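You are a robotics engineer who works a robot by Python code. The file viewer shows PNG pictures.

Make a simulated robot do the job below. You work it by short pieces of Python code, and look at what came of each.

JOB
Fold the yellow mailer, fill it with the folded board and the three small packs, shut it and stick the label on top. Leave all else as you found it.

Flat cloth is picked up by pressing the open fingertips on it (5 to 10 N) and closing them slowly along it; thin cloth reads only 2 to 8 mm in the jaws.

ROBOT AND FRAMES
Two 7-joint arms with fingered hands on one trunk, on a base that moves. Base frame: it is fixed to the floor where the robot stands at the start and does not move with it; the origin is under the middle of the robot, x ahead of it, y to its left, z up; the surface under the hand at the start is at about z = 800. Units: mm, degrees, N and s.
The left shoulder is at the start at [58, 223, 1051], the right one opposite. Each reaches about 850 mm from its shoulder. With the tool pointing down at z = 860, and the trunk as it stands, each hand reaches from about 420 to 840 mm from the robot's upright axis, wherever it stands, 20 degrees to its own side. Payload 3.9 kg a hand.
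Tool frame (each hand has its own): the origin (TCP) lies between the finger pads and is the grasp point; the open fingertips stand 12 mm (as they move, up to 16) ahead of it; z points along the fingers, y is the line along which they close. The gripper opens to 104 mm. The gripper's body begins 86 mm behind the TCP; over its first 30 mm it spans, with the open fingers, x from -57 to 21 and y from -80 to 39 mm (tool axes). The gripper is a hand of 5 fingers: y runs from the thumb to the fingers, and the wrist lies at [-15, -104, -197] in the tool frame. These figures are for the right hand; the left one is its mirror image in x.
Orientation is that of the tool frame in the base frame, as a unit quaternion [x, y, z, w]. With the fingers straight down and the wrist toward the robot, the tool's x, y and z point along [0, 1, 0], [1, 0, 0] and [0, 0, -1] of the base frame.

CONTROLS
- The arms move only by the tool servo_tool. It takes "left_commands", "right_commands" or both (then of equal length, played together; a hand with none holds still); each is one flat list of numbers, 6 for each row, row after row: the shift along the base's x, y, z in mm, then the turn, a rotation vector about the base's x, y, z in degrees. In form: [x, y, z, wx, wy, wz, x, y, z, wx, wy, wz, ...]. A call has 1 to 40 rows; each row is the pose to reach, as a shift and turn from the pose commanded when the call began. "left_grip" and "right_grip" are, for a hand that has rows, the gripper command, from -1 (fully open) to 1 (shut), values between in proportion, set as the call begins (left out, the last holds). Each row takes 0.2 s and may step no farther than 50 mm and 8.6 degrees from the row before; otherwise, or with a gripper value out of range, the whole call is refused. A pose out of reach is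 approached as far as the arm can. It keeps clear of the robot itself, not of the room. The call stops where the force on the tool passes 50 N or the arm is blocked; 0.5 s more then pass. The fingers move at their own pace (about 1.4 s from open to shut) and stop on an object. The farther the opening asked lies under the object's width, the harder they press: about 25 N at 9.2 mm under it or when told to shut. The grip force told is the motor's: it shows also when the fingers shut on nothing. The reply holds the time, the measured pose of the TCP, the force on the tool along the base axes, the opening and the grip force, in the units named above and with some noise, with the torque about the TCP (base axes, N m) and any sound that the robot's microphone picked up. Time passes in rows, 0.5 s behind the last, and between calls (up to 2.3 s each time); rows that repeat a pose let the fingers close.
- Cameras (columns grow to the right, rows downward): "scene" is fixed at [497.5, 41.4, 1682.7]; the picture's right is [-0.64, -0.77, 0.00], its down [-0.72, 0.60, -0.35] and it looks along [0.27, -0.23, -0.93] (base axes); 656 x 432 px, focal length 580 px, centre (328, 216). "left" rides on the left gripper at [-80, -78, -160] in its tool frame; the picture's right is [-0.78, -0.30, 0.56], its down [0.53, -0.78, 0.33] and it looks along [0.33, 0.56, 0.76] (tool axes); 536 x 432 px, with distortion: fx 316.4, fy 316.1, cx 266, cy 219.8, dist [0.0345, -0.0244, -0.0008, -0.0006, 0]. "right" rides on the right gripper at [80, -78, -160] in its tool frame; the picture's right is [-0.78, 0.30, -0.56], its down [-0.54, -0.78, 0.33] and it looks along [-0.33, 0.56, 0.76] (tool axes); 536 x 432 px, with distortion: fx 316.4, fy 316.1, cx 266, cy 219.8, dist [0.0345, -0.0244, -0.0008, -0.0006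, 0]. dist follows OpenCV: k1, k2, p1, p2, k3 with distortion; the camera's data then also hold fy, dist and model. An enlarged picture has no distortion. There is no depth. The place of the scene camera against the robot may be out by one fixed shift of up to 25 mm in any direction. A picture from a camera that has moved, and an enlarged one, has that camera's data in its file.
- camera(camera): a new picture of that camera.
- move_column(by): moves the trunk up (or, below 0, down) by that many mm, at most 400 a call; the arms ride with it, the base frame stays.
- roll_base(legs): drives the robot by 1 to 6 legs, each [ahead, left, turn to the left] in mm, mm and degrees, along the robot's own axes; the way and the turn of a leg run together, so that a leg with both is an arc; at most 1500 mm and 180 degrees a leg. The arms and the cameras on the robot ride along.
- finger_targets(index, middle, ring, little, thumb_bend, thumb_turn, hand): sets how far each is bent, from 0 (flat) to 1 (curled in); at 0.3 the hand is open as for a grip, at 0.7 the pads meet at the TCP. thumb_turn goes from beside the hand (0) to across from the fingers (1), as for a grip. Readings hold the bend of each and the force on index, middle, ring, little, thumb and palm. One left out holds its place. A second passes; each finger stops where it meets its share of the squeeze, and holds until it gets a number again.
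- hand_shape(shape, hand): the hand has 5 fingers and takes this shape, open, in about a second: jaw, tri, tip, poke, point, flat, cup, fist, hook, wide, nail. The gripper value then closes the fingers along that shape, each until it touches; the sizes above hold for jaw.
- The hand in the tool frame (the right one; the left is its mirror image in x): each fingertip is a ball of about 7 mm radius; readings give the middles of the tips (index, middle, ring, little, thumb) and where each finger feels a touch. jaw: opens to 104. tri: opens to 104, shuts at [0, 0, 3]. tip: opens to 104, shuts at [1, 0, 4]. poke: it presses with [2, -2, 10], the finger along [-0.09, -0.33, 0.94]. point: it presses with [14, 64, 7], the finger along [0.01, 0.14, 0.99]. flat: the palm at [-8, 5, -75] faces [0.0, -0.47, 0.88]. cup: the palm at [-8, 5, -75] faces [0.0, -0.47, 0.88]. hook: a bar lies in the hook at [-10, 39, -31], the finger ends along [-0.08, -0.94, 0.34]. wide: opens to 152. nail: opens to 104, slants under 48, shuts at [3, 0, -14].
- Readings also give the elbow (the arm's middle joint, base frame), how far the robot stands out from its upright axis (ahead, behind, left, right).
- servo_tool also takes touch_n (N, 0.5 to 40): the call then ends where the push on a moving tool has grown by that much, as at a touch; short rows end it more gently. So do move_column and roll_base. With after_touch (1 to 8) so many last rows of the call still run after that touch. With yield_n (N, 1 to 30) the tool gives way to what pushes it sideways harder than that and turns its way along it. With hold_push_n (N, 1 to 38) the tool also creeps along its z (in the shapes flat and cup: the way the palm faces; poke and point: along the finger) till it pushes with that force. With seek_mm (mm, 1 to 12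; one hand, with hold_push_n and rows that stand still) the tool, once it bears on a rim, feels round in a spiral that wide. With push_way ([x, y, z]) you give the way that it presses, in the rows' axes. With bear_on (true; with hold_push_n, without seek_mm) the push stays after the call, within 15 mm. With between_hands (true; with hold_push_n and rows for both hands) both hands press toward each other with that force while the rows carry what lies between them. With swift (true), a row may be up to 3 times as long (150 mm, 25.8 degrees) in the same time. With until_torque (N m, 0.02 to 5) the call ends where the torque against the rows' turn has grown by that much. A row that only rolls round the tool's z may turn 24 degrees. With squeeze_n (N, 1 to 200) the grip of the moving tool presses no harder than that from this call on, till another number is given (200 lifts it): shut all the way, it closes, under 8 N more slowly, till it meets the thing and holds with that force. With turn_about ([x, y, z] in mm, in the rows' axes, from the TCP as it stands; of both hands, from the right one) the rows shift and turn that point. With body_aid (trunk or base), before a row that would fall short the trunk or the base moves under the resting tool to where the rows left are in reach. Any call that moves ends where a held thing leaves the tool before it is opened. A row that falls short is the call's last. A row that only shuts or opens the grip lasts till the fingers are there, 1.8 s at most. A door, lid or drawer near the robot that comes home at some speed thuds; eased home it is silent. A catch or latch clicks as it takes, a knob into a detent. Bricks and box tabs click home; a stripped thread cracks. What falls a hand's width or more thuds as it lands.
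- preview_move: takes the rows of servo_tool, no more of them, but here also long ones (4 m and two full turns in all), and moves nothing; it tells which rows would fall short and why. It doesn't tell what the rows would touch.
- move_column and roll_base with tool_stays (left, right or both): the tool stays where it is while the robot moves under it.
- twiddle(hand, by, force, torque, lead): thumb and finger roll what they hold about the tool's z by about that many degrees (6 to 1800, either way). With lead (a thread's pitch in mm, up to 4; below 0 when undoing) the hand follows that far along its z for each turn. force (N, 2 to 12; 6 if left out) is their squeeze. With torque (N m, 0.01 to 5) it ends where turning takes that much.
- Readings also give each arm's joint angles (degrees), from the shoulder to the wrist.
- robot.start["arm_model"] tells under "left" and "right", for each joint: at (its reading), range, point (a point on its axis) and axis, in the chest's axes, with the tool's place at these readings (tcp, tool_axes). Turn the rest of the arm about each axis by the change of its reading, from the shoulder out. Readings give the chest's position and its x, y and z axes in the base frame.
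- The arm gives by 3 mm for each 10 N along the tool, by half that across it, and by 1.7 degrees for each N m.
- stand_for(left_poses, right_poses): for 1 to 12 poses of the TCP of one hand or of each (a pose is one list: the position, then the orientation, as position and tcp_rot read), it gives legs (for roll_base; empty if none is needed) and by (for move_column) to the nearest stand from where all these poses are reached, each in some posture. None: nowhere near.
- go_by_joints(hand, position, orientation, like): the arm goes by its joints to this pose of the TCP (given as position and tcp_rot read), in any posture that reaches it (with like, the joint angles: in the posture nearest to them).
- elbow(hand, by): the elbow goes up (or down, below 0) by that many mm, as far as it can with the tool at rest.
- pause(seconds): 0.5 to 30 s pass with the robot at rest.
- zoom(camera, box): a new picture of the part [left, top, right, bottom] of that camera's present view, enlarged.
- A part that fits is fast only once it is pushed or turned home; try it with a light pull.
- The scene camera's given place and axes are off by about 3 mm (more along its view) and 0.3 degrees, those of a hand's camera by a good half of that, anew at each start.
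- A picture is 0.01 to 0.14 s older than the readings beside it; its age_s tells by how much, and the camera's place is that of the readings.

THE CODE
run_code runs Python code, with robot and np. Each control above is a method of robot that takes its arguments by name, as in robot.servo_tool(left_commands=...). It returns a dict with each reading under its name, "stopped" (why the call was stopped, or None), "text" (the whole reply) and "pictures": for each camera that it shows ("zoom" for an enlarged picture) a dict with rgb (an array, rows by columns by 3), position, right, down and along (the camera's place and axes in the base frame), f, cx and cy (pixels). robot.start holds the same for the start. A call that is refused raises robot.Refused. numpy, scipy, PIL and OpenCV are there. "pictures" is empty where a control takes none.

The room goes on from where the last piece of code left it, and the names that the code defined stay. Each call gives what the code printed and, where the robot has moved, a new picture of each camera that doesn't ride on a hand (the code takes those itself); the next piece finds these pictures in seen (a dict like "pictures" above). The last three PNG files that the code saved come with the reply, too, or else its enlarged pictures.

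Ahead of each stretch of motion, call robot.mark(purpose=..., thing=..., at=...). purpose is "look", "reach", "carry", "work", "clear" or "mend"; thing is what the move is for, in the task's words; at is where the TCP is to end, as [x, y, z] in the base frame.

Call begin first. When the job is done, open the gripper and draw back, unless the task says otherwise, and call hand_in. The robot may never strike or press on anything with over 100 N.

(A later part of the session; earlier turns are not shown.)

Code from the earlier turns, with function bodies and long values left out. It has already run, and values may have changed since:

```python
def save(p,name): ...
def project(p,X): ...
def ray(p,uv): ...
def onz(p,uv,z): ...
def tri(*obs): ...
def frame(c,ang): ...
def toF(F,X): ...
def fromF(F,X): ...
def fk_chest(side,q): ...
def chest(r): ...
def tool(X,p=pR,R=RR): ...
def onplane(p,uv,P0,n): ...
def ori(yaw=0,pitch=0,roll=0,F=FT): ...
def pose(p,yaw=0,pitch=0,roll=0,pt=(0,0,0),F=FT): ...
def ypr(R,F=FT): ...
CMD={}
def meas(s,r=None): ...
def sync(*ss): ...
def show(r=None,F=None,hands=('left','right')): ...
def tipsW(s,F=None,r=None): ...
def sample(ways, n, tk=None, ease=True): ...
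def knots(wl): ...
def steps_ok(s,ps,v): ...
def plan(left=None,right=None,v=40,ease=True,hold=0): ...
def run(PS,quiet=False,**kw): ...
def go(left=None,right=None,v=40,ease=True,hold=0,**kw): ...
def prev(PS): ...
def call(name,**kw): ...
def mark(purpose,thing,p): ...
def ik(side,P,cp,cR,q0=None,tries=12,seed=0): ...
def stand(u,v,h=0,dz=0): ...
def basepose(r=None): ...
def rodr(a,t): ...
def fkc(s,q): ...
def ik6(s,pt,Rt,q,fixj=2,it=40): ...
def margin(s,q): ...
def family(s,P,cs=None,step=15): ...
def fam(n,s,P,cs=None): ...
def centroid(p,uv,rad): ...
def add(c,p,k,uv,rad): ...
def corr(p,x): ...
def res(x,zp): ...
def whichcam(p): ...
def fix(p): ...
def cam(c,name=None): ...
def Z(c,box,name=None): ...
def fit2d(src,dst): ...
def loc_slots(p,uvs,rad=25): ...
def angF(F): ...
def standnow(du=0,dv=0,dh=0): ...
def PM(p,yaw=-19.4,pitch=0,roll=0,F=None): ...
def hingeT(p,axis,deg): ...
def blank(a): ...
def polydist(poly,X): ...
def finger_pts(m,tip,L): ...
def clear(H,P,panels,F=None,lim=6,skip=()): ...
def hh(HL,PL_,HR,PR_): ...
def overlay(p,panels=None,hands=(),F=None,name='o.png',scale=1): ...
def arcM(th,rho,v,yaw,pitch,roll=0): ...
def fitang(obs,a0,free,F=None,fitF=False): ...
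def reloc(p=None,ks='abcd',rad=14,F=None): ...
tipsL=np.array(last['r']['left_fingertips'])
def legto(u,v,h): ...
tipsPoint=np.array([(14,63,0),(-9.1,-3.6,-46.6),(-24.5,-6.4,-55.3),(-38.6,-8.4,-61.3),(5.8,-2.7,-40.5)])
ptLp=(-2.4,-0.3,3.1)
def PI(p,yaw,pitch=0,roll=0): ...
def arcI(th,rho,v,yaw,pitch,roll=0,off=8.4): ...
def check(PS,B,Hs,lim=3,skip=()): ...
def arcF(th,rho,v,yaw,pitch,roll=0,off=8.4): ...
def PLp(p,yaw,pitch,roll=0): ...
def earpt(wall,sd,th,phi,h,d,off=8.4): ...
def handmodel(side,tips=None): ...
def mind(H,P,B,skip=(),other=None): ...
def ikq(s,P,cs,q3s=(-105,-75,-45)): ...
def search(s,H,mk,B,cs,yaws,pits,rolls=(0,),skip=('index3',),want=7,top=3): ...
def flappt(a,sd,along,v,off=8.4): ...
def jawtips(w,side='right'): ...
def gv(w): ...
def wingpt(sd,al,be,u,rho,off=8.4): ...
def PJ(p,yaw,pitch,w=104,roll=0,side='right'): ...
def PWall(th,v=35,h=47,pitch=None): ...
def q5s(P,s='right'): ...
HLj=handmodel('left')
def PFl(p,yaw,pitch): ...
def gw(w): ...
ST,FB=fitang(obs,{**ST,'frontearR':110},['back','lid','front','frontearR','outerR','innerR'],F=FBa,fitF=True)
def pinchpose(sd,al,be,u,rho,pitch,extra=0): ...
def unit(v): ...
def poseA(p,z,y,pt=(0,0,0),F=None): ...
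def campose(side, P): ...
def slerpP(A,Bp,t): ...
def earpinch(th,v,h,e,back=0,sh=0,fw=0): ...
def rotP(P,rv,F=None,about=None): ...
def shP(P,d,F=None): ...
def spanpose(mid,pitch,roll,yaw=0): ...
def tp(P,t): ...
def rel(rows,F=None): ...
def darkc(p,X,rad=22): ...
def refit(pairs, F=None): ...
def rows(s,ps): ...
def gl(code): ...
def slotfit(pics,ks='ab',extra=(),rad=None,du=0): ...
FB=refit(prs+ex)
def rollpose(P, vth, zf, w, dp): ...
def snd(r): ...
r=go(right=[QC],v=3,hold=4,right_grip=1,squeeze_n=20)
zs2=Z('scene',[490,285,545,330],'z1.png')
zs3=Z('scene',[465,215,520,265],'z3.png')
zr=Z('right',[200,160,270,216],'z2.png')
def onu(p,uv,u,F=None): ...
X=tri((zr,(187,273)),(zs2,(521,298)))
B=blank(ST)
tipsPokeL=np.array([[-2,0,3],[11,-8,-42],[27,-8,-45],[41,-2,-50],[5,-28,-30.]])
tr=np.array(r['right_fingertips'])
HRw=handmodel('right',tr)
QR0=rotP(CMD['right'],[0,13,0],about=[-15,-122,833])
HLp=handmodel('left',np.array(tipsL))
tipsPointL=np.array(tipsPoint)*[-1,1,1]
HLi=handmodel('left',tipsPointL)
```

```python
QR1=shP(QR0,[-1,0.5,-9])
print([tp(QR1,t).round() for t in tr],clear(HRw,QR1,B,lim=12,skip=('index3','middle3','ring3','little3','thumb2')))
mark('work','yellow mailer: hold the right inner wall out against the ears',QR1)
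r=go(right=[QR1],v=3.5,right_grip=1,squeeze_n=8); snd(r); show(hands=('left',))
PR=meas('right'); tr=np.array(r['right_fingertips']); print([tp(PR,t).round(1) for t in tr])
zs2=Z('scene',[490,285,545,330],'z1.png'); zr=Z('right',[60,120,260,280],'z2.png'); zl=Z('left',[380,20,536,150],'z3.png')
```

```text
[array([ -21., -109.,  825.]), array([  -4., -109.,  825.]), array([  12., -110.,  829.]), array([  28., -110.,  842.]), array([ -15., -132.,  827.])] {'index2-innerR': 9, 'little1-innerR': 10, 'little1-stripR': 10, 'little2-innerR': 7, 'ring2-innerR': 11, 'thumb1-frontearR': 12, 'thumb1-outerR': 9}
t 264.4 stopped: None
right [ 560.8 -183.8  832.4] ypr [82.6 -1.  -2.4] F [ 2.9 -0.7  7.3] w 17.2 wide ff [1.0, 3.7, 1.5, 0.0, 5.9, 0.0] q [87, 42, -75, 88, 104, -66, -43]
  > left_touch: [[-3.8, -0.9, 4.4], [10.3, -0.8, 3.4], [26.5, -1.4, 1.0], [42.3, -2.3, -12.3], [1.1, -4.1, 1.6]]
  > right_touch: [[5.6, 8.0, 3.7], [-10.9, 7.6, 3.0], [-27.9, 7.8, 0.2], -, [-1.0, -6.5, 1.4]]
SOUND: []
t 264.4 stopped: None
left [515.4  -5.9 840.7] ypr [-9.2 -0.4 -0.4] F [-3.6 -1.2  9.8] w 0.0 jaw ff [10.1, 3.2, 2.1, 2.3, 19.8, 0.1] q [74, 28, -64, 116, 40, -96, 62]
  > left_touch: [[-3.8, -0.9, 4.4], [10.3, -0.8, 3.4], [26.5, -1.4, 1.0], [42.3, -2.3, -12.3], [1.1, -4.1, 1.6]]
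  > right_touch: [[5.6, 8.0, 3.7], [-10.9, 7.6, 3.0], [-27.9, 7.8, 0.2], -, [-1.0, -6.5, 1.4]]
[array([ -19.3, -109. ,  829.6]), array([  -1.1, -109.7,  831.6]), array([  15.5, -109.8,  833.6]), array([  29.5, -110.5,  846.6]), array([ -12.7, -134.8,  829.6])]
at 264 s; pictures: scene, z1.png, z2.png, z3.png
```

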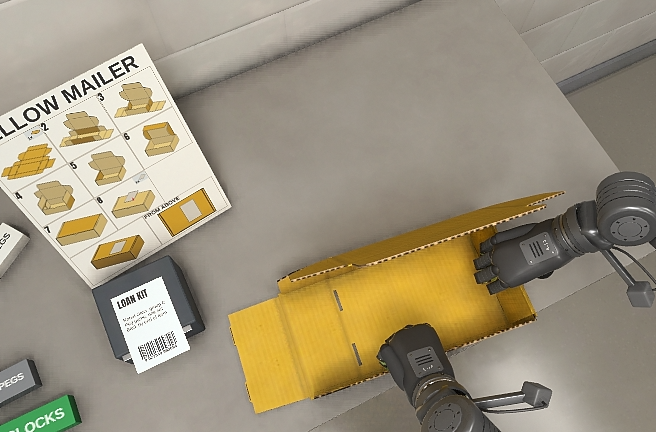

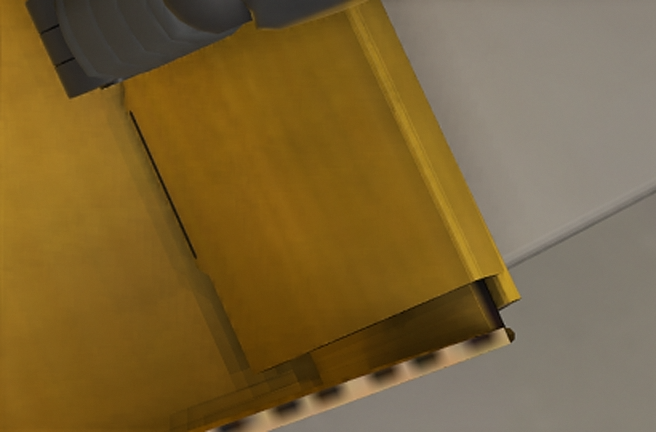

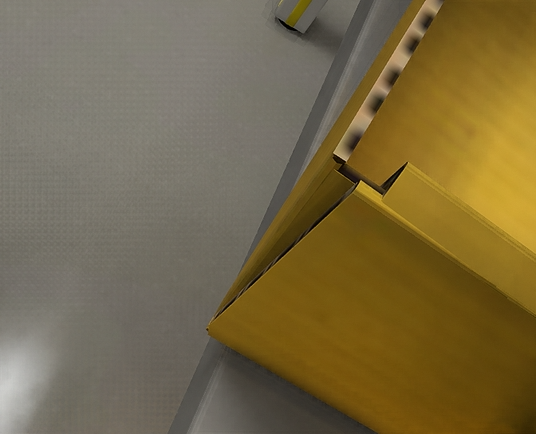

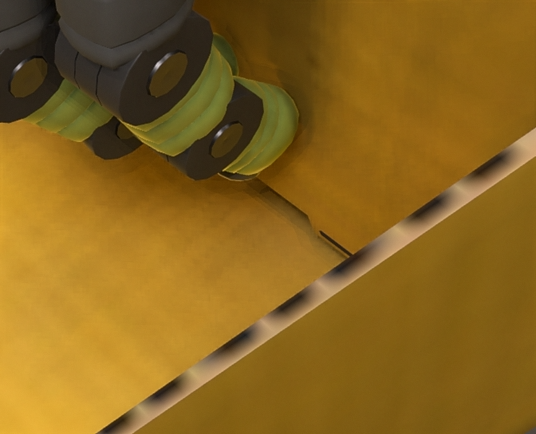

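```python
Pt=pose([-60,-122,899],5,5,-12,pt=tipsPointL[0],F=FB)
mark('reach','yellow mailer: top of the right side wall',Pt)
call('servo_tool',left_commands=[0,0,1,0,0,0]*2,left_grip=gv(36)); sync('left')
Pu=shP(CMD['left'],[-3,-2,52]); Pu2=shP(CMD['left'],[-22,-22,70]); Pu2=(Pu2[0],slerpP(Pu,Pt,0.2)[1])
r=go(left=[Pu,Pu2],v=30)
r=call('hand_shape',shape='point',hand='left')
PS=plan(left=[shP(slerpP(Pu2,Pt,0.7),[-4,0,10]),Pt],v=32)
HRw=handmodel('right',tr); CMDr=CMD['right']
print(check(PS,B,{'left':HLi,'right':HRw},lim=5,skip=('thumb2','index3','middle3','ring3','little3')))
rr=prev(PS)
if 'every row' in rr['text']:
    r=run(PS); tl=np.array(r['left_fingertips']); PL=meas('left'); print(tl, tp(PL,tl[0]).round(1))
    zs2=Z('scene',[480,275,555,330],'z1.png'); zr=Z('right',[120,140,260,250],'z2.png')
    print(project(zs2,PL[0]+PL[1]@tl[0]),project(zr,PL[0]+PL[1]@tl[0]))
```

```text
t 266.9 stopped: None
left [490.5 -23.2 905.7] ypr [-7.4  1.  -2.5] F [ 0.2 -0.4  0.1] w 36.4 jaw ff [0.0, 0.1, 0.0, 0.0, 0.0, 0.0] q [83, 24, -61, 118, 50, -104, 69]
  > right_touch: [[6.0, 7.8, 2.8], [-11.7, 7.7, 3.4], [-28.5, 8.1, 0.5], -, [0.6, -6.9, 1.4]]
4 {'left': {}} (12, 'index3', 'palm')
5 {'left': {}} (10, 'index2', 'palm')
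2
6 rows: every row is in reach
left fingertips at the last pose, as now bent (base frame): [[461.0, -297.0, 901.0], [402.0, -245.0, 951.0], [405.0, -228.0, 954.0], [409.0, -217.0, 953.0], [432.0, -287.0, 930.0]]
t 270.2 stopped: None
left [ 453.5 -161.1  905.2] ypr [ -2.5   5.1 -11.6] F [ 0.3 -0.1 -1.3] w 0.2 point ff [0.0, 0.0, 0.0, 0.1, 0.0, 0.0] q [94, 8, -75, 109, 56, -98, 95]
  > right_touch: [[5.8, 7.3, 4.4], [-11.4, 8.4, 3.4], [-28.3, 8.3, 1.1], -, [0.4, -6.2, 1.6]]
[[-14.2  63.2   0. ]
 [  8.7  -7.3 -57.1]
 [ 24.6  -9.5 -62.8]
 [ 37.   -9.7 -67.1]
 [-17.1  30.5 -27.6]] [ -58.4 -122.1  902.4]
[441.4 176.4] [603.6 192. ]
at 270 s; pictures: scene, z1.png, z2.png
```

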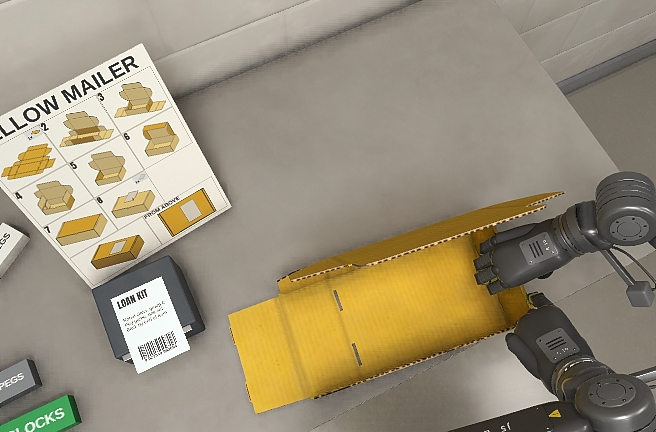

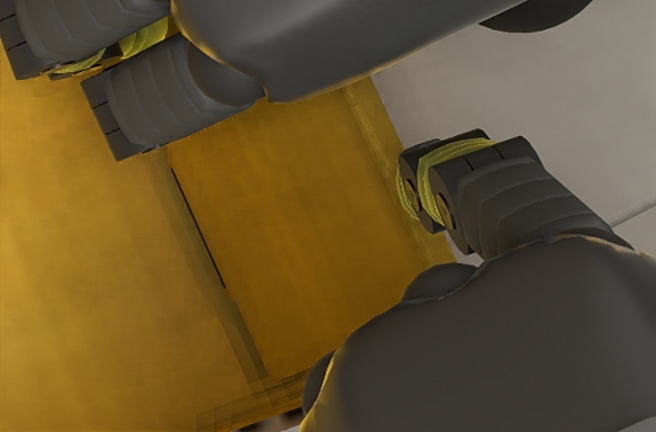

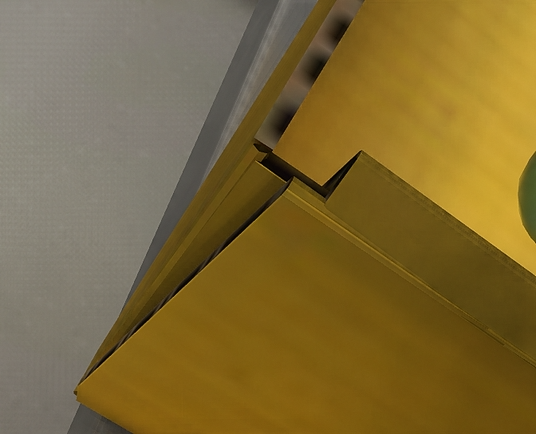

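```python
zr=Z('right',[190,120,340,240],'z2.png'); print(project(zr,PL[0]+PL[1]@tl[0]),[project(zr,fromF(FB,np.array([u,-123.4,886.]))).round() for u in (-78,-60,-40)])
pl=cam('left','L1.png'); c=project(pl,PL[0]+PL[1]@tl[0]); print(c)
zl=Z('left',[int(c[0])-50,int(c[1])-40,int(c[0])+60,int(c[1])+70],'z3.png'); print(project(zl,PL[0]+PL[1]@tl[0]),[project(zl,fromF(FB,np.array([u,-123.4,886.]))).round() for u in (-78,-60,-40)])
```

```text
[312.7 247.3] [array([ 88., 212.]), array([213., 302.]), array([338., 393.])]
[257.5 188.9]
[249.9 161.1] [array([317., 286.]), array([292., 205.]), array([265., 121.])]
at 270 s; pictures: z2.png, L1.png, z3.png
```

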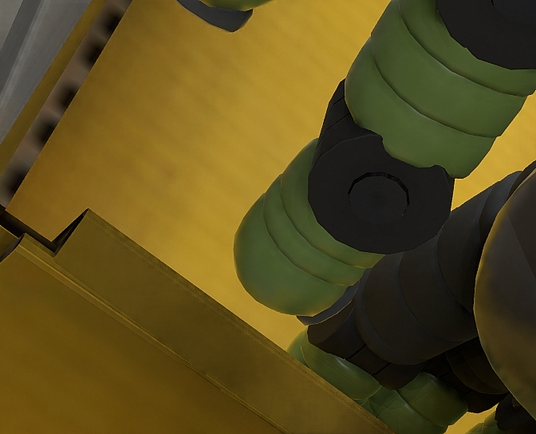

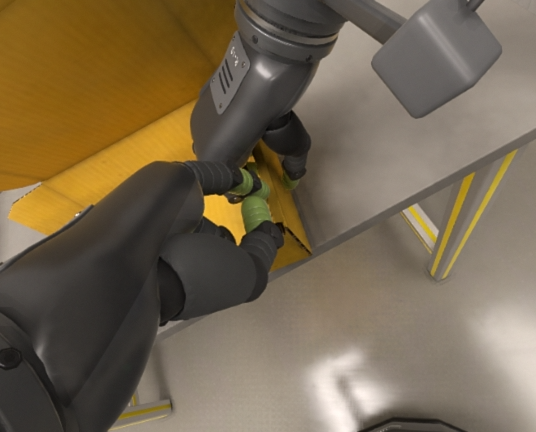

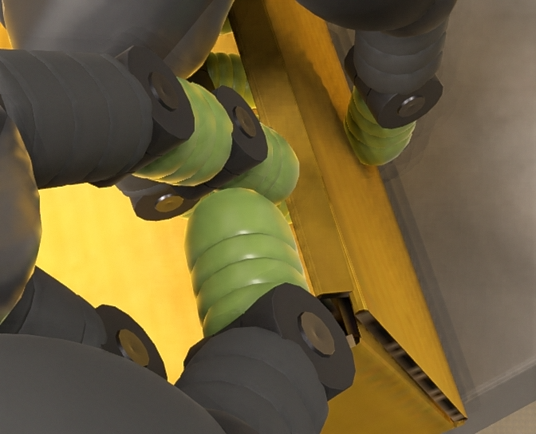

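```python
X=tri((zr,(292,258)),(zl,(260,160))); print('ball',toF(FB,X[0]).round(1),X[1])
X2=tri((zr,(89,208)),(zl,(316,295))); print('ridge',toF(FB,X2[0]).round(1),X2[1])
X3=tri((zr,(55,253)),(zl,(350,293))); print('strip root',toF(FB,X3[0]).round(1),X3[1])
print(toF(FB,np.array(zl['position'])).round())
```

```text
ball [ -59.2 -124.   901.6] [0.6, 0.6]
ridge [ -78.2 -122.   884.3] [0.5, 0.5]
strip root [ -78.5 -127.3  880.5] [0.6, 0.6]
[-181. -167. 1082.]
at 270 s; pictures: none, as the robot has not moved
```

```python
mark('work','yellow mailer: press the right side wall\'s top down',shP(CMD['left'],[0,2,-14]))
r=go(left=[shP(CMD['left'],[0,0.3,-8])],v=5,quiet=True)
rw=[[0,s,0] for s in (0,0.3,0.8,1.4,2,2.2,2.2,2.2)]
r=call('servo_tool',left_commands=rel(rw),hold_push_n=16,push_way=[0,0,-1],bear_on=True); sync('left'); show(); snd(r)
tl=np.array(r['left_fingertips']); PL=meas('left'); print(tl[0], tp(PL,tl[0]).round(1))
zs2=Z('scene',[470,215,555,330],'z1.png'); zr=Z('right',[160,130,310,250],'z2.png'); zl=Z('left',[207,148,317,258],'z3.png')
```

```text
t 273.3 stopped: None
left [ 451.6 -159.   889.7] ypr [ -2.7   2.7 -13. ] F [-4.6  1.2 15.7] w 0.2 point ff [15.9, 0.1, 0.0, 0.1, 0.0, 0.0] q [92, 9, -77, 111, 51, -96, 97]
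right [ 559.  -184.7  831.3] ypr [82.6 -0.4 -2. ] F [ 1.5 -1.7  4.3] w 16.1 wide ff [0.5, 2.0, 0.5, 0.5, 5.3, 0.0] q [87, 42, -75, 88, 103, -66, -43]
  > left_mean force: [-4.05, 1.94, 15.09]
  > left_touch: [[-16.2, 68.0, 4.8], -, -, -, -]
  > right_mean force: [1.23, -2.36, 4.89]
  > right_touch: [[5.1, 7.9, 3.2], [-11.0, 7.2, 2.5], [-28.2, 7.7, 0.6], [-43.8, 5.7, -11.5], [0.8, -5.0, 1.6]]
SOUND: []
[-15.   64.2  -0.1] [ -59.4 -121.1  890.1]
at 273 s; pictures: scene, z1.png, z2.png, z3.png
```

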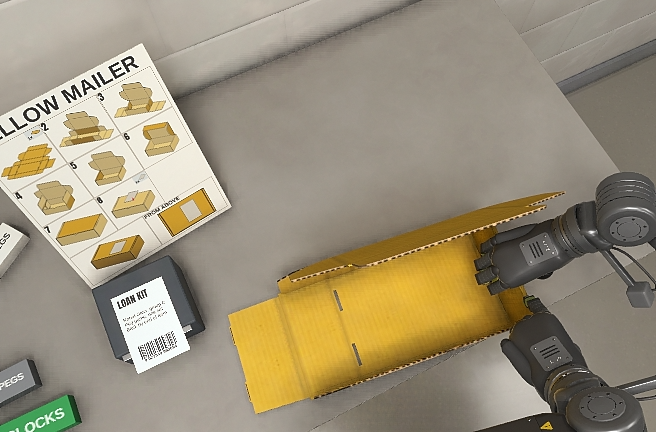

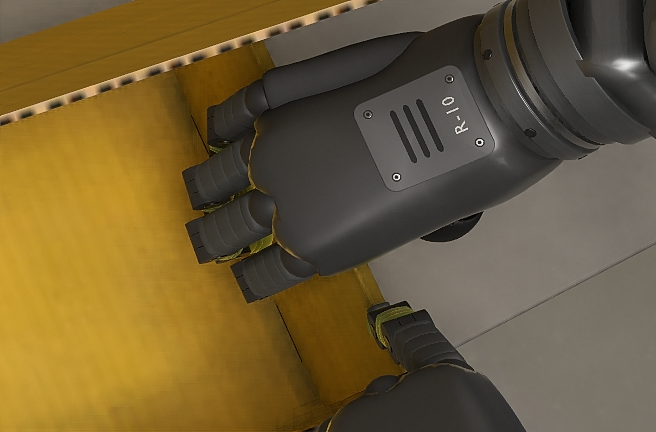

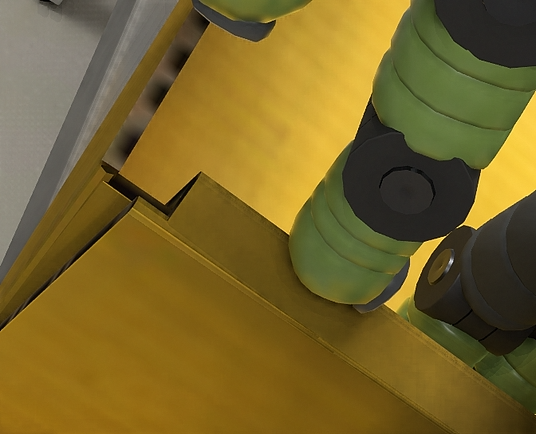

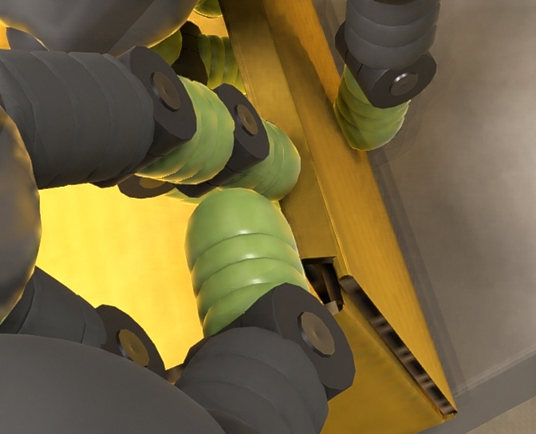

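```python
def ridge(zr,zl,a,b,nm):
    X=tri((zr,a),(zl,b)); print(nm,toF(FB,X[0]).round(1),X[1])
ridge(zr,zl,(201,171),(303,258),'ridge'); ridge(zr,zl,(168,217),(334,257),'root')
print([toF(FB,onz(zs2,np.array(uv,float),z)).round(1) for uv,z in [((302,362),803),((302,362),806),((277,305),803)]])
sync('right')
r=call('servo_tool',right_commands=[0,0,0,0,0,0]*4,right_grip=1,squeeze_n=25); show(); snd(r)
zs2=Z('scene',[470,215,555,330],'z1.png'); zr=Z('right',[160,130,310,250],'z2.png'); zl=Z('left',[207,148,317,258],'z3.png')
```

```text
ridge [ -77.3 -121.1  883.3] [0.0, 0.0]
root [ -76.9 -125.7  878.6] [0.2, 0.2]
[array([ -54.8, -115.6,  803. ]), array([ -55.1, -114.5,  806. ]), array([ -30. , -115.8,  803. ])]
t 274.3 stopped: None
left [ 452.2 -159.2  889.5] ypr [ -2.7   2.7 -13. ] F [-3.4  0.1 15.2] w 0.2 point ff [15.0, 0.1, 0.1, 0.1, 0.0, 0.0] q [92, 9, -77, 111, 51, -96, 97]
right [ 559.  -185.7  830.6] ypr [82.7 -0.3 -2. ] F [ 1.8 -5.1  3.8] w 9.5 wide ff [8.0, 5.8, 2.4, 1.4, 22.3, 0.0] q [87, 42, -75, 88, 104, -66, -43]
  > left_mean force: [-3.42, 1.64, 15.4]
  > left_touch: [[-15.0, 68.5, 5.0], -, -, -, -]
  > right_mean force: [-0.19, -4.42, 4.18]
  > right_touch: [[4.5, 5.0, 2.6], [-12.4, 4.6, 3.4], [-26.3, 5.0, -0.4], [-42.7, 4.8, -12.0], [-0.3, -3.9, 0.8]]
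SOUND: []
at 274 s; pictures: scene, z1.png, z2.png, z3.png
```

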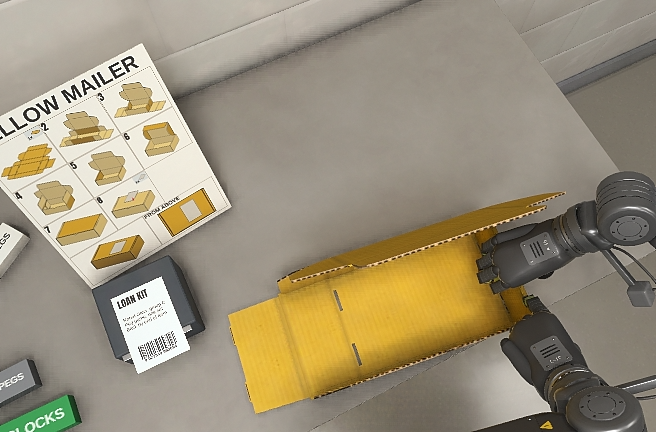

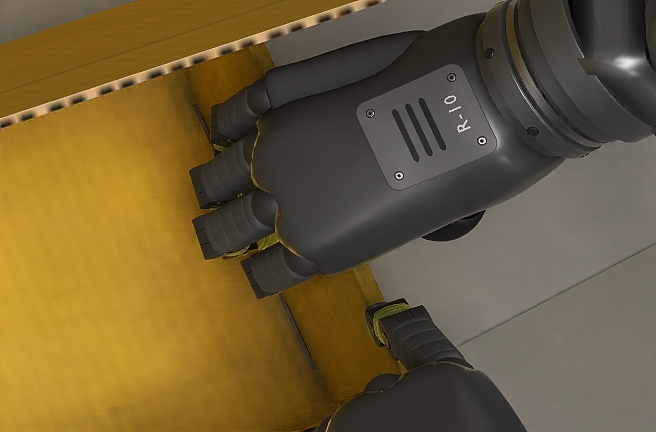

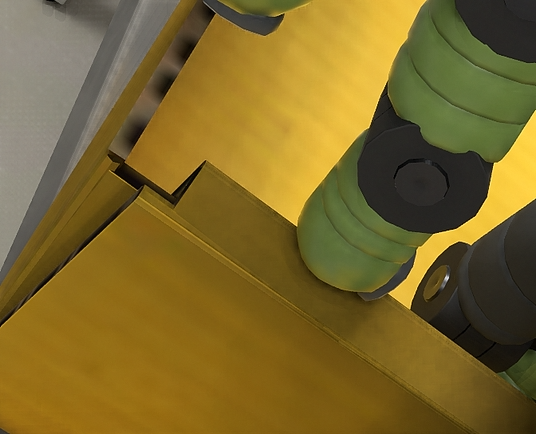

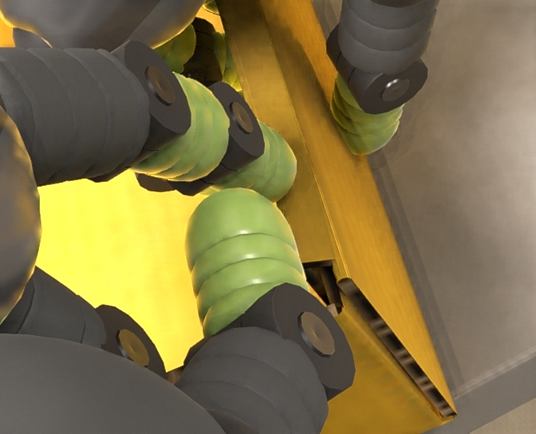

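```python
ridge(zr,zl,(205,160),(304,262),'ridge'); ridge(zr,zl,(174,206),(333,260),'root')
z0=Z('scene',[495,285,535,320],'z0.png')
r=call('servo_tool',right_commands=[0,0,0,0,0,0]*1,right_grip=1,squeeze_n=9); snd(r)
rw=[[0,s,0] for s in (0,0.4,0.9,1.3,1.5,1.5,1.5)]
r=call('servo_tool',left_commands=rel(rw),hold_push_n=27,push_way=[0,0,-1],bear_on=True); sync('left'); show(); snd(r)
tl=np.array(r['left_fingertips']); PL=meas('left'); print(tl[0], tp(PL,tl[0]).round(1))
zs2=Z('scene',[495,285,535,320],'z1.png'); zr=Z('right',[160,130,310,250],'z2.png'); zl=Z('left',[207,148,317,258],'z3.png')
```

```text
ridge [ -77.1 -121.1  883.1] [0.4, 0.4]
root [ -76.5 -125.4  878.4] [0.1, 0.1]
SOUND: []
t 277.0 stopped: None
left [ 454.6 -156.6  884.8] ypr [ -2.6   1.4 -13.6] F [-4.2  1.7 24.2] w 95.8 point ff [23.9, 0.1, 0.0, 0.1, 0.1, 0.1] q [91, 10, -78, 112, 49, -95, 97]
right [ 559.1 -184.8  830.4] ypr [82.7 -0.3 -2. ] F [ 3.6 -3.   2.9] w 10.8 wide ff [1.3, 1.5, 1.2, 0.9, 7.8, 0.0] q [87, 42, -76, 88, 103, -66, -43]
  > left_mean force: [-4.96, 3.54, 24.32]
  > left_touch: [[-16.1, 68.5, 4.3], -, -, -, -]
  > right_mean force: [1.61, -3.94, 2.84]
  > right_touch: [[5.6, 4.9, 3.7], [-10.7, 4.9, 3.1], [-26.5, 4.9, 0.6], [-43.1, 4.7, -12.2], [0.3, -5.5, 1.8]]
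SOUND: []
[-13.9  64.8  -1.9] [ -56.2 -116.7  888.3]
at 277 s; pictures: scene, z1.png, z2.png, z3.png
```

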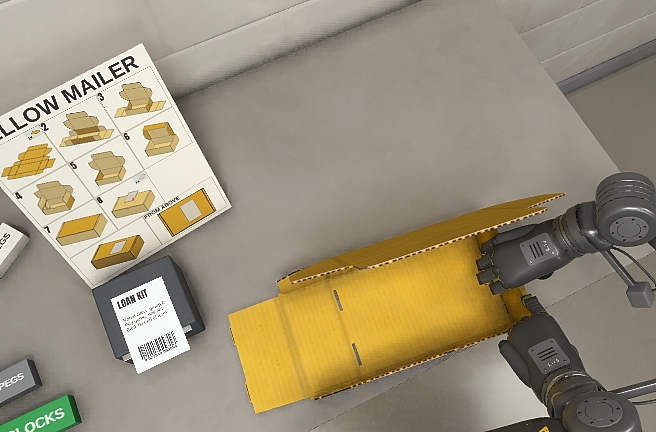

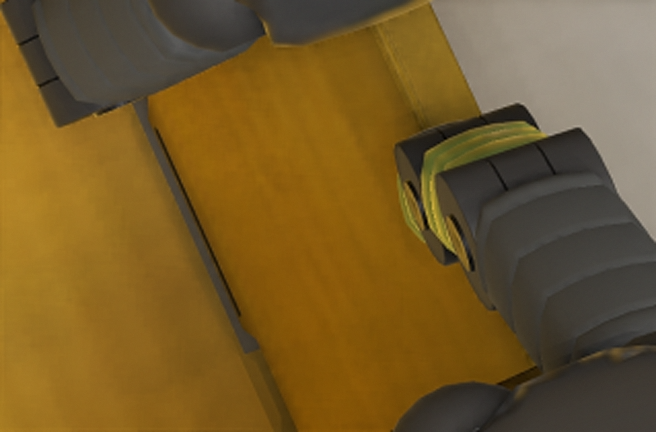

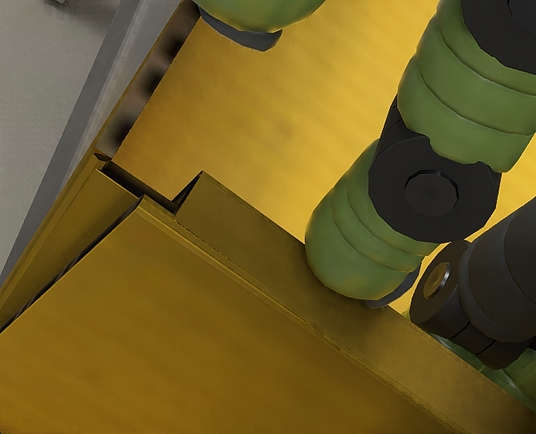

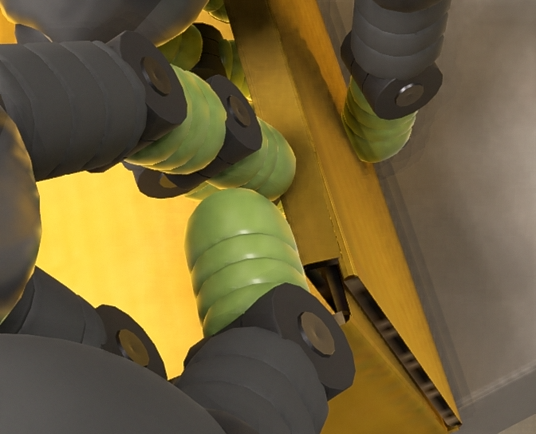

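```python
ridge(zr,zl,(203,171),(305,264),'ridge'); ridge(zr,zl,(174,214),(338,258),'root'); ridge(zr,zl,(144,194),(356,275),'outer top'); ridge(zr,zl,(97,168),(347,311),'ear root top')
zl2=Z('left',[258,192,298,228],'z3.png'); zr2=Z('right',[178,160,228,200],'z2.png')
zb=Z('scene',[260,235,420,420]); a=dict(ST); overlay(zb,blank(a),[],name='z1.png',scale=1.5)
```

```text
ridge [ -78.6 -122.7  885.3] [0.6, 0.6]
root [ -78.5 -128.   882.8] [0.5, 0.5]
outer top [ -83.3 -129.9  884.4] [1.1, 1.1]
ear root top [ -87.7 -126.6  880.1] [0.0, 0.0]
at 277 s; pictures: z3.png, z2.png, z1.png
```

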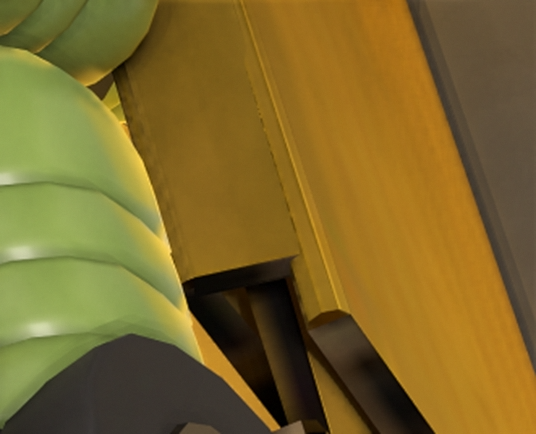

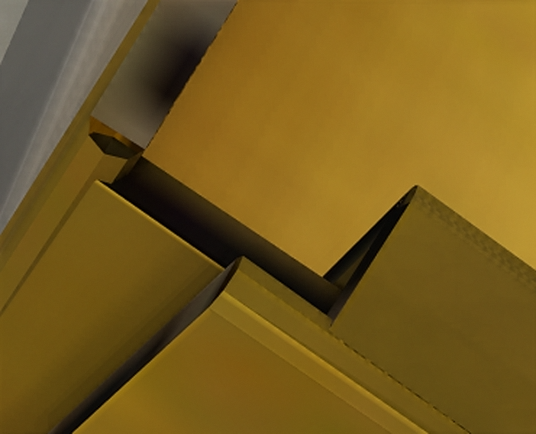

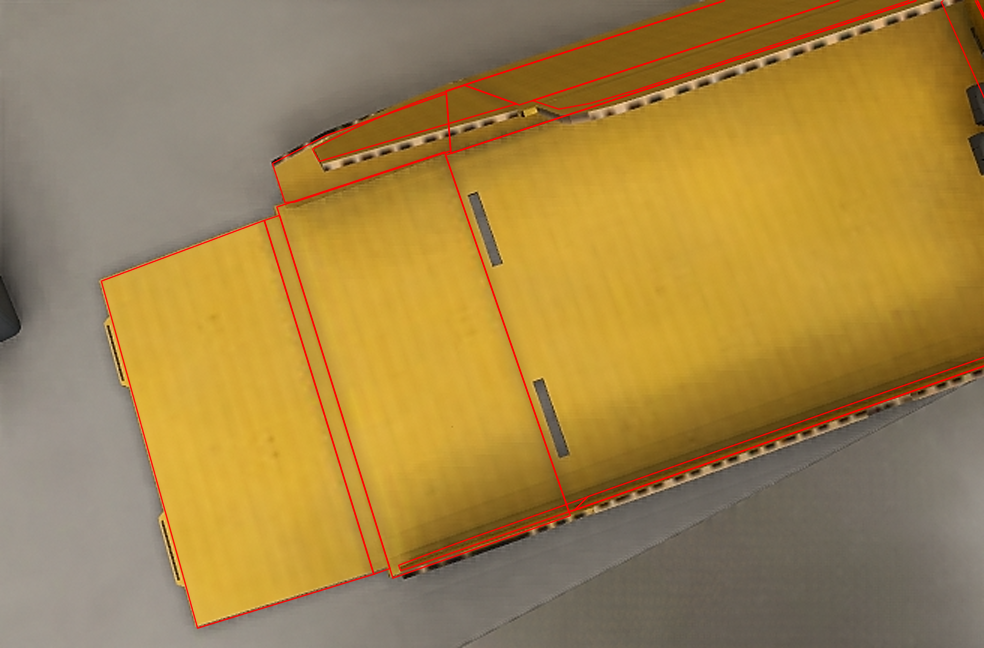

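```python
rw=[[s*-1.5,0,0] for s in (0,0.3,0.6,1,1,1,1)]
r=call('servo_tool',left_commands=rel(rw),hold_push_n=36,push_way=[0,0,-1],bear_on=True); sync('left'); show(); snd(r)
tl=np.array(r['left_fingertips']); PL=meas('left'); print(tl[0], tp(PL,tl[0]).round(1))
zs2=Z('scene',[495,285,535,320],'z1.png'); zr=Z('right',[160,130,310,250],'z2.png'); zl=Z('left',[207,148,317,258],'z3.png')
```

```text
t 279.4 stopped: None
left [ 452.1 -157.8  880.3] ypr [ -2.5  -0.3 -14.2] F [-6.4  4.6 33.4] w 0.0 point ff [34.2, 0.0, 0.0, 0.0, 0.0, 0.0] q [90, 10, -79, 114, 46, -95, 98]
right [ 558.4 -184.5  830.3] ypr [82.5 -0.2 -2.2] F [ 3.2 -3.   2.8] w 10.7 wide ff [1.1, 1.3, 1.1, 0.7, 7.8, 0.0] q [87, 42, -76, 88, 103, -66, -43]
  > left_mean force: [-5.78, 6.07, 33.82]
  > left_touch: [[-16.1, 69.2, 4.1], -, -, -, -]
  > right_mean force: [2.32, -4.79, 1.58]
  > right_touch: [[5.4, 4.3, 3.2], [-10.8, 5.9, 2.9], [-27.6, 4.8, 0.2], [-43.1, 5.1, -12.2], [0.1, -4.4, 1.7]]
SOUND: []
[-13.7  64.7  -1.1] [ -58.7 -118.1  885.1]
at 279 s; pictures: scene, z1.png, z2.png, z3.png
```

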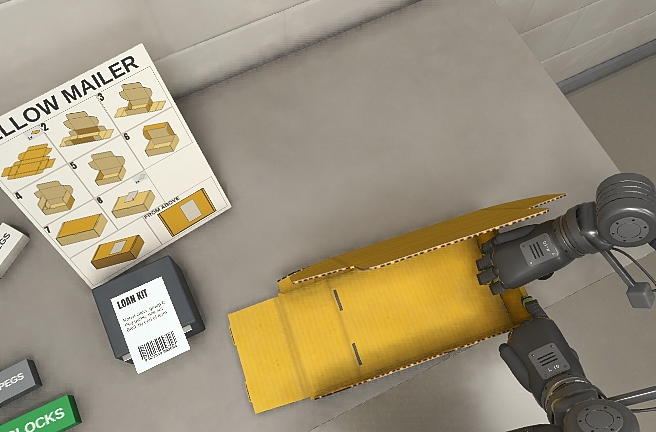

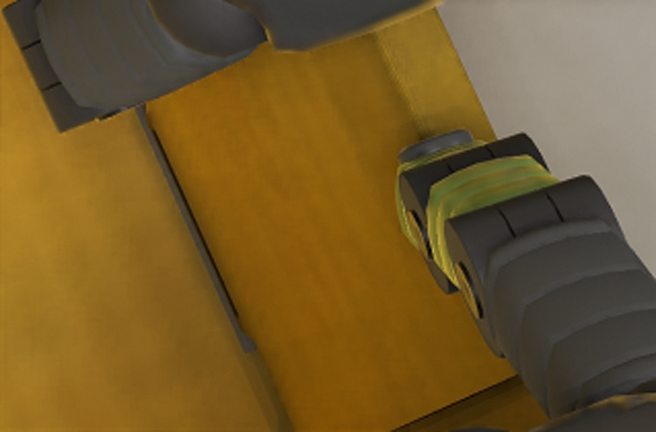

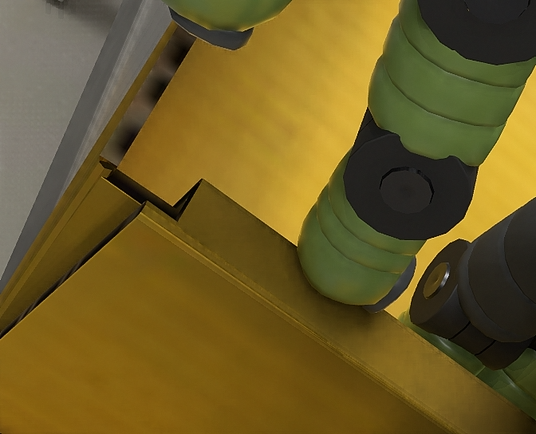

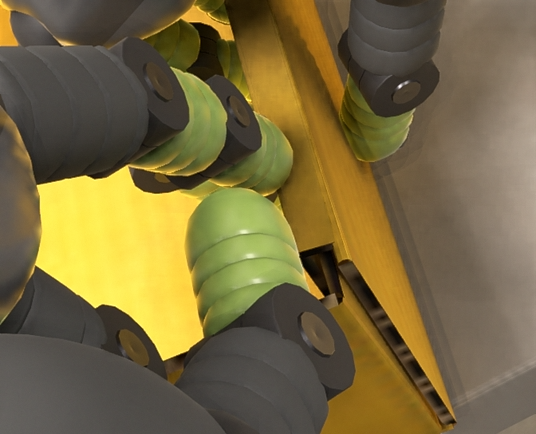

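```python
def walls(name=None):
    z=Z('scene',[260,255,380,415]); 
    if name: save(z,name)
    return z
w0=walls(); t0=Z('scene',[500,290,525,318])
r=call('pause',seconds=3); show(); snd(r)
w1=walls(); t1=Z('scene',[500,290,525,318])
save({'rgb':np.hstack([w0['rgb'],w1['rgb']])},'z1.png'); save({'rgb':np.hstack([t0['rgb'],t1['rgb']])},'z2.png')
```

```text
t 282.4 stopped: None
left [ 454.6 -156.7  882.3] ypr [ -2.2  -0.5 -14.2] F [-0.9  2.7 33.5] w 96.1 point ff [34.8, 0.0, 0.0, 0.1, 0.1, 0.0] q [90, 10, -78, 113, 46, -95, 98]
right [ 558.7 -184.4  830.2] ypr [82.6 -0.3 -2. ] F [ 3.1 -2.9  2.1] w 11.9 wide ff [0.8, 1.3, 1.1, 0.7, 7.4, 0.1] q [87, 42, -76, 88, 103, -66, -43]
  > left_mean force: [-3.21, 4.92, 34.71]
  > left_touch: [[-16.0, 67.4, 3.6], -, -, -, -]
  > right_mean force: [2.01, -4.38, 1.57]
  > right_touch: [[5.8, 4.7, 2.9], [-10.7, 4.5, 3.4], [-27.4, 5.2, -0.9], [-43.8, 4.7, -12.6], [1.0, -5.3, 2.1]]
  > heard: click, click
SOUND: ['heard: click, click']
at 282 s; pictures: scene, z1.png, z2.png
```

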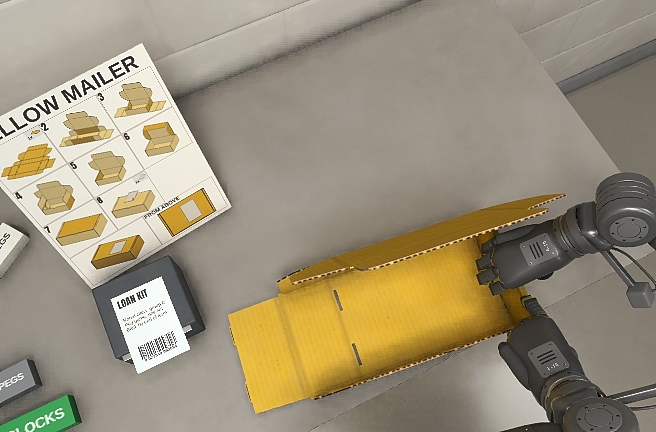

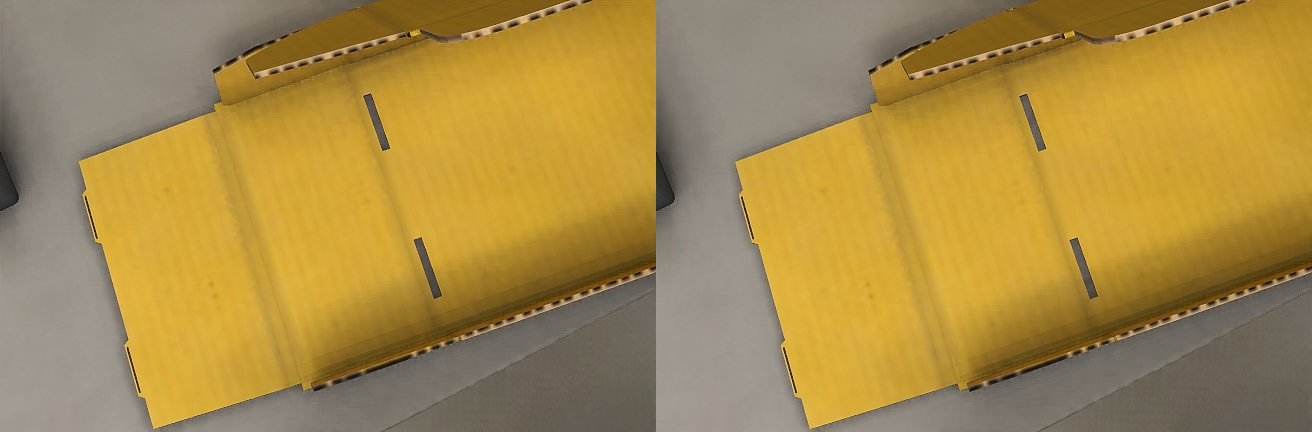

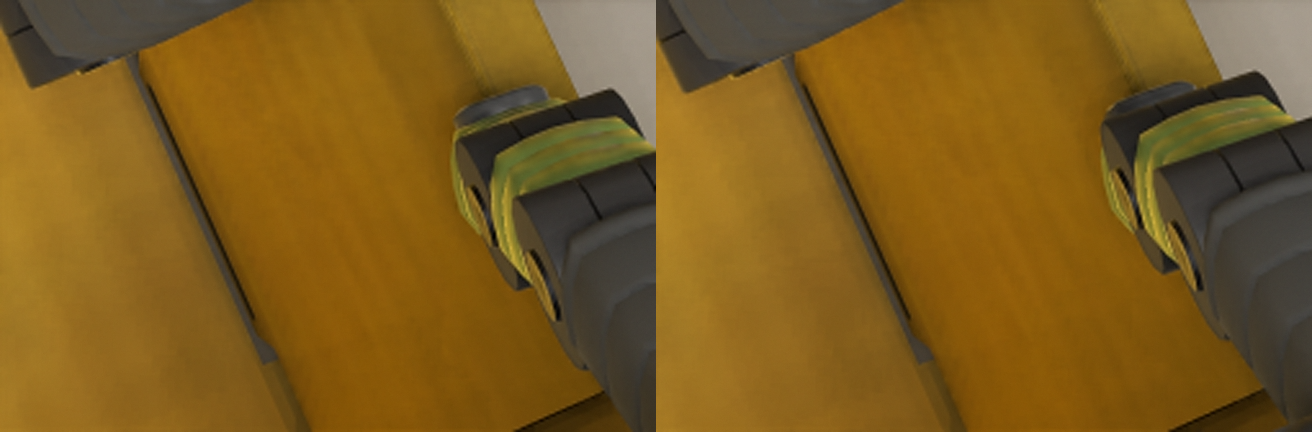

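```python
r=call('pause',seconds=3); snd(r)
t0=Z('scene',[500,290,525,318])
sync('left'); P=CMD['left']
mark('clear','yellow mailer: right side wall',shP(P,[-10,0,22]))
r=call('servo_tool',left_commands=rel([[0,0,4],[0,0,10],[-1,0,18],[-4,0,26],[-8,2,32]])); sync('left'); show(); snd(r)
t1=Z('scene',[500,290,525,318]); save({'rgb':np.hstack([t0['rgb'],t1['rgb']])},'z1.png')
zr=Z('right',[160,130,310,250],'z2.png'); zs=Z('scene',[470,215,555,330],'z3.png')
```

```text
SOUND: []
t 287.6 stopped: None
left [ 442.8 -151.5  892.3] ypr [ -2.5   5.  -11.9] F [-6.   0.8  0.8] w 95.7 point ff [6.2, 0.0, 0.0, 0.0, 0.0, 0.1] q [94, 10, -77, 112, 56, -97, 98]
right [ 561.1 -184.7  829.6] ypr [82.6 -0.3 -2.2] F [ 4.4 -1.2  1.4] w 11.2 wide ff [2.2, 2.1, 1.3, 0.9, 6.8, 0.1] q [87, 42, -75, 88, 103, -66, -43]
  > left_touch: [[-15.2, 58.9, 8.4], -, -, -, -]
  > right_touch: [[5.9, 6.2, 2.7], [-10.5, 5.3, 2.8], [-26.6, 4.5, -0.6], [-42.2, 4.2, -11.7], [1.3, -3.8, 1.8]]
SOUND: []
at 288 s; pictures: scene, z1.png, z2.png, z3.png
```

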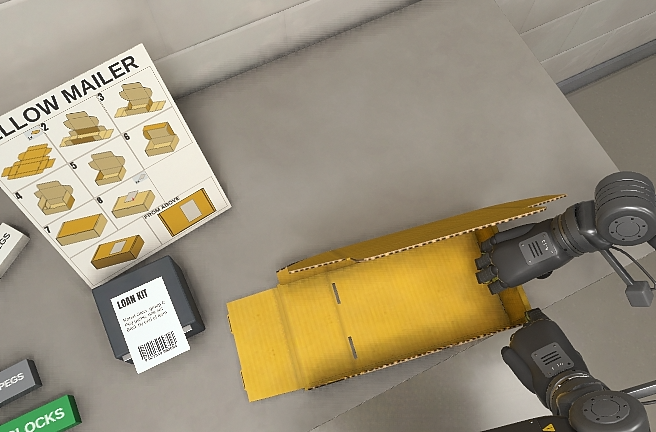

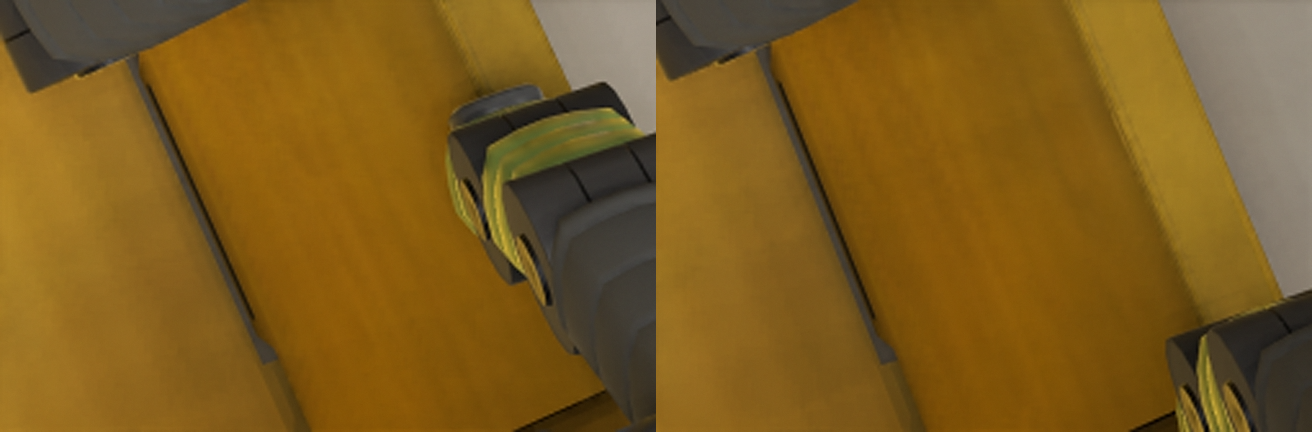

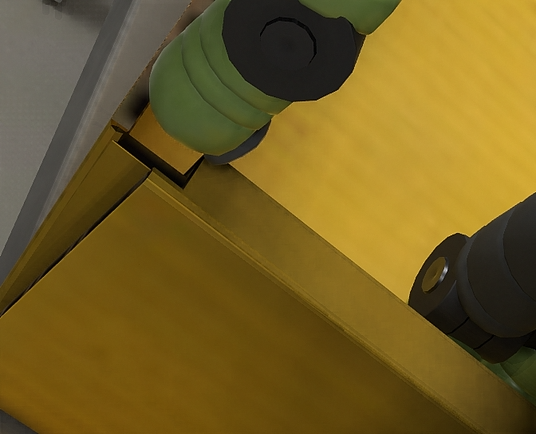

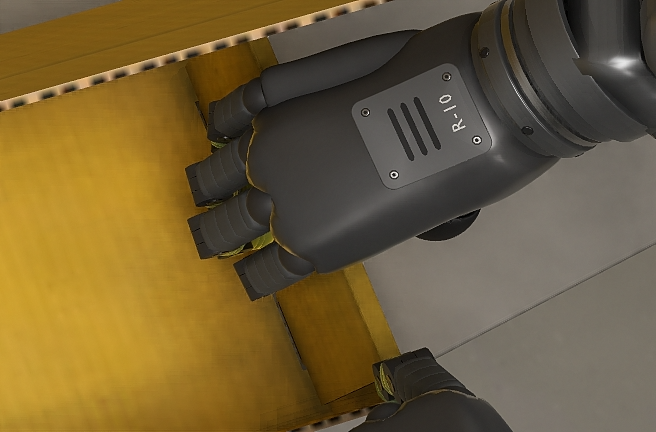

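```python
r=call('servo_tool',left_commands=rel([[-5,1,4],[-12,4,16],[-20,12,30],[-26,22,38]])); sync('left'); show(); snd(r)
t1=Z('scene',[497,287,527,320],'z1.png')
zr=Z('right',[160,130,310,250],'z2.png'); pl=cam('left','L1.png')
```

```text
t 289.0 stopped: None
left [ 419.5 -127.4  930.4] ypr [ -2.3   4.8 -11.9] F [0.  0.3 0.2] w 95.7 point ff [0.1, 0.0, 0.0, 0.0, 0.0, 0.0] q [103, 14, -78, 118, 65, -96, 103]
right [ 560.  -185.3  828.6] ypr [82.7 -0.4 -2. ] F [ 0.1 -0.5  4.2] w 11.4 wide ff [2.5, 2.3, 0.9, 0.6, 6.7, 0.1] q [87, 42, -75, 88, 103, -66, -42]
  > right_touch: [[6.1, 5.9, 3.2], [-11.6, 4.5, 2.9], [-27.0, 4.1, 0.6], [-43.4, 3.6, -12.3], [-0.3, -3.5, 2.3]]
SOUND: []
at 289 s; pictures: scene, z1.png, z2.png, L1.png
```

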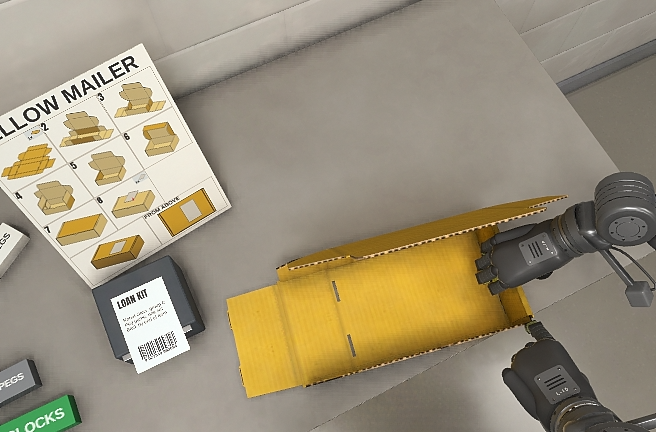

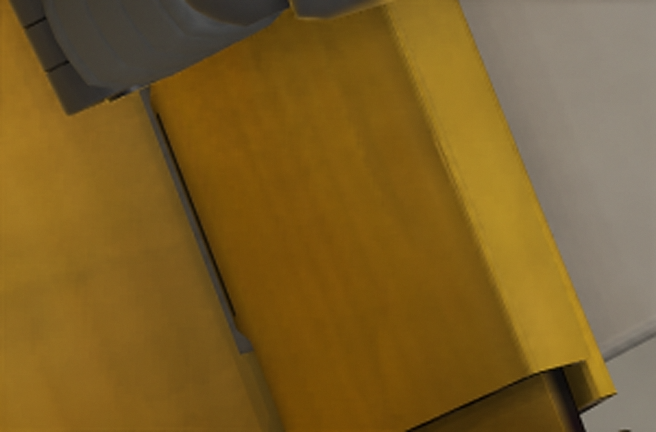

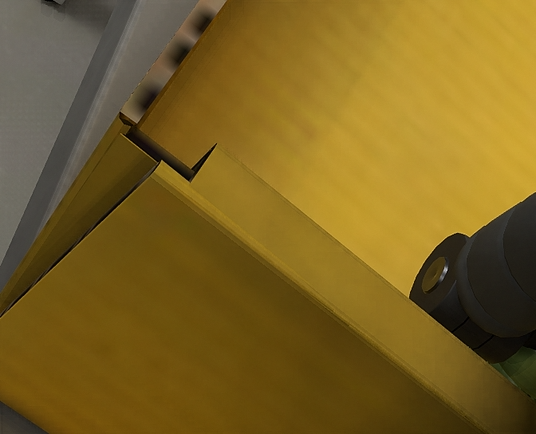

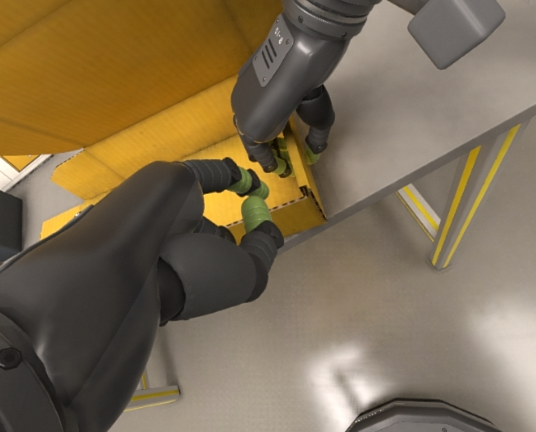

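```python
mark('work','yellow mailer: check that the right side wall holds',CMD['right'])
r=call('servo_tool',right_commands=[0,0,1.5,0,0,0,0,0,3,0,0,0,0,0,3,0,0,0],right_grip=gw(24)); sync('right'); show(); snd(r)
t1=Z('scene',[497,287,527,320],'z1.png')
zr=Z('right',[160,130,310,250],'z2.png'); zl=Z('left',[255,100,345,230],'z3.png')
```

```text
t 290.0 stopped: None
left [ 419.6 -127.1  930.3] ypr [ -2.3   5.  -11.9] F [-0.9  0.6  0. ] w 95.7 point ff [0.0, 0.1, 0.0, 0.0, 0.1, 0.0] q [103, 14, -78, 118, 65, -96, 103]
right [ 560.  -184.3  831.6] ypr [82.3 -0.1 -1.8] F [0.3 0.7 0.5] w 23.0 wide ff [0.1, 0.0, 0.1, 0.0, 0.1, 0.0] q [88, 42, -75, 88, 103, -66, -42]
SOUND: []
at 290 s; pictures: scene, z1.png, z2.png, z3.png
```

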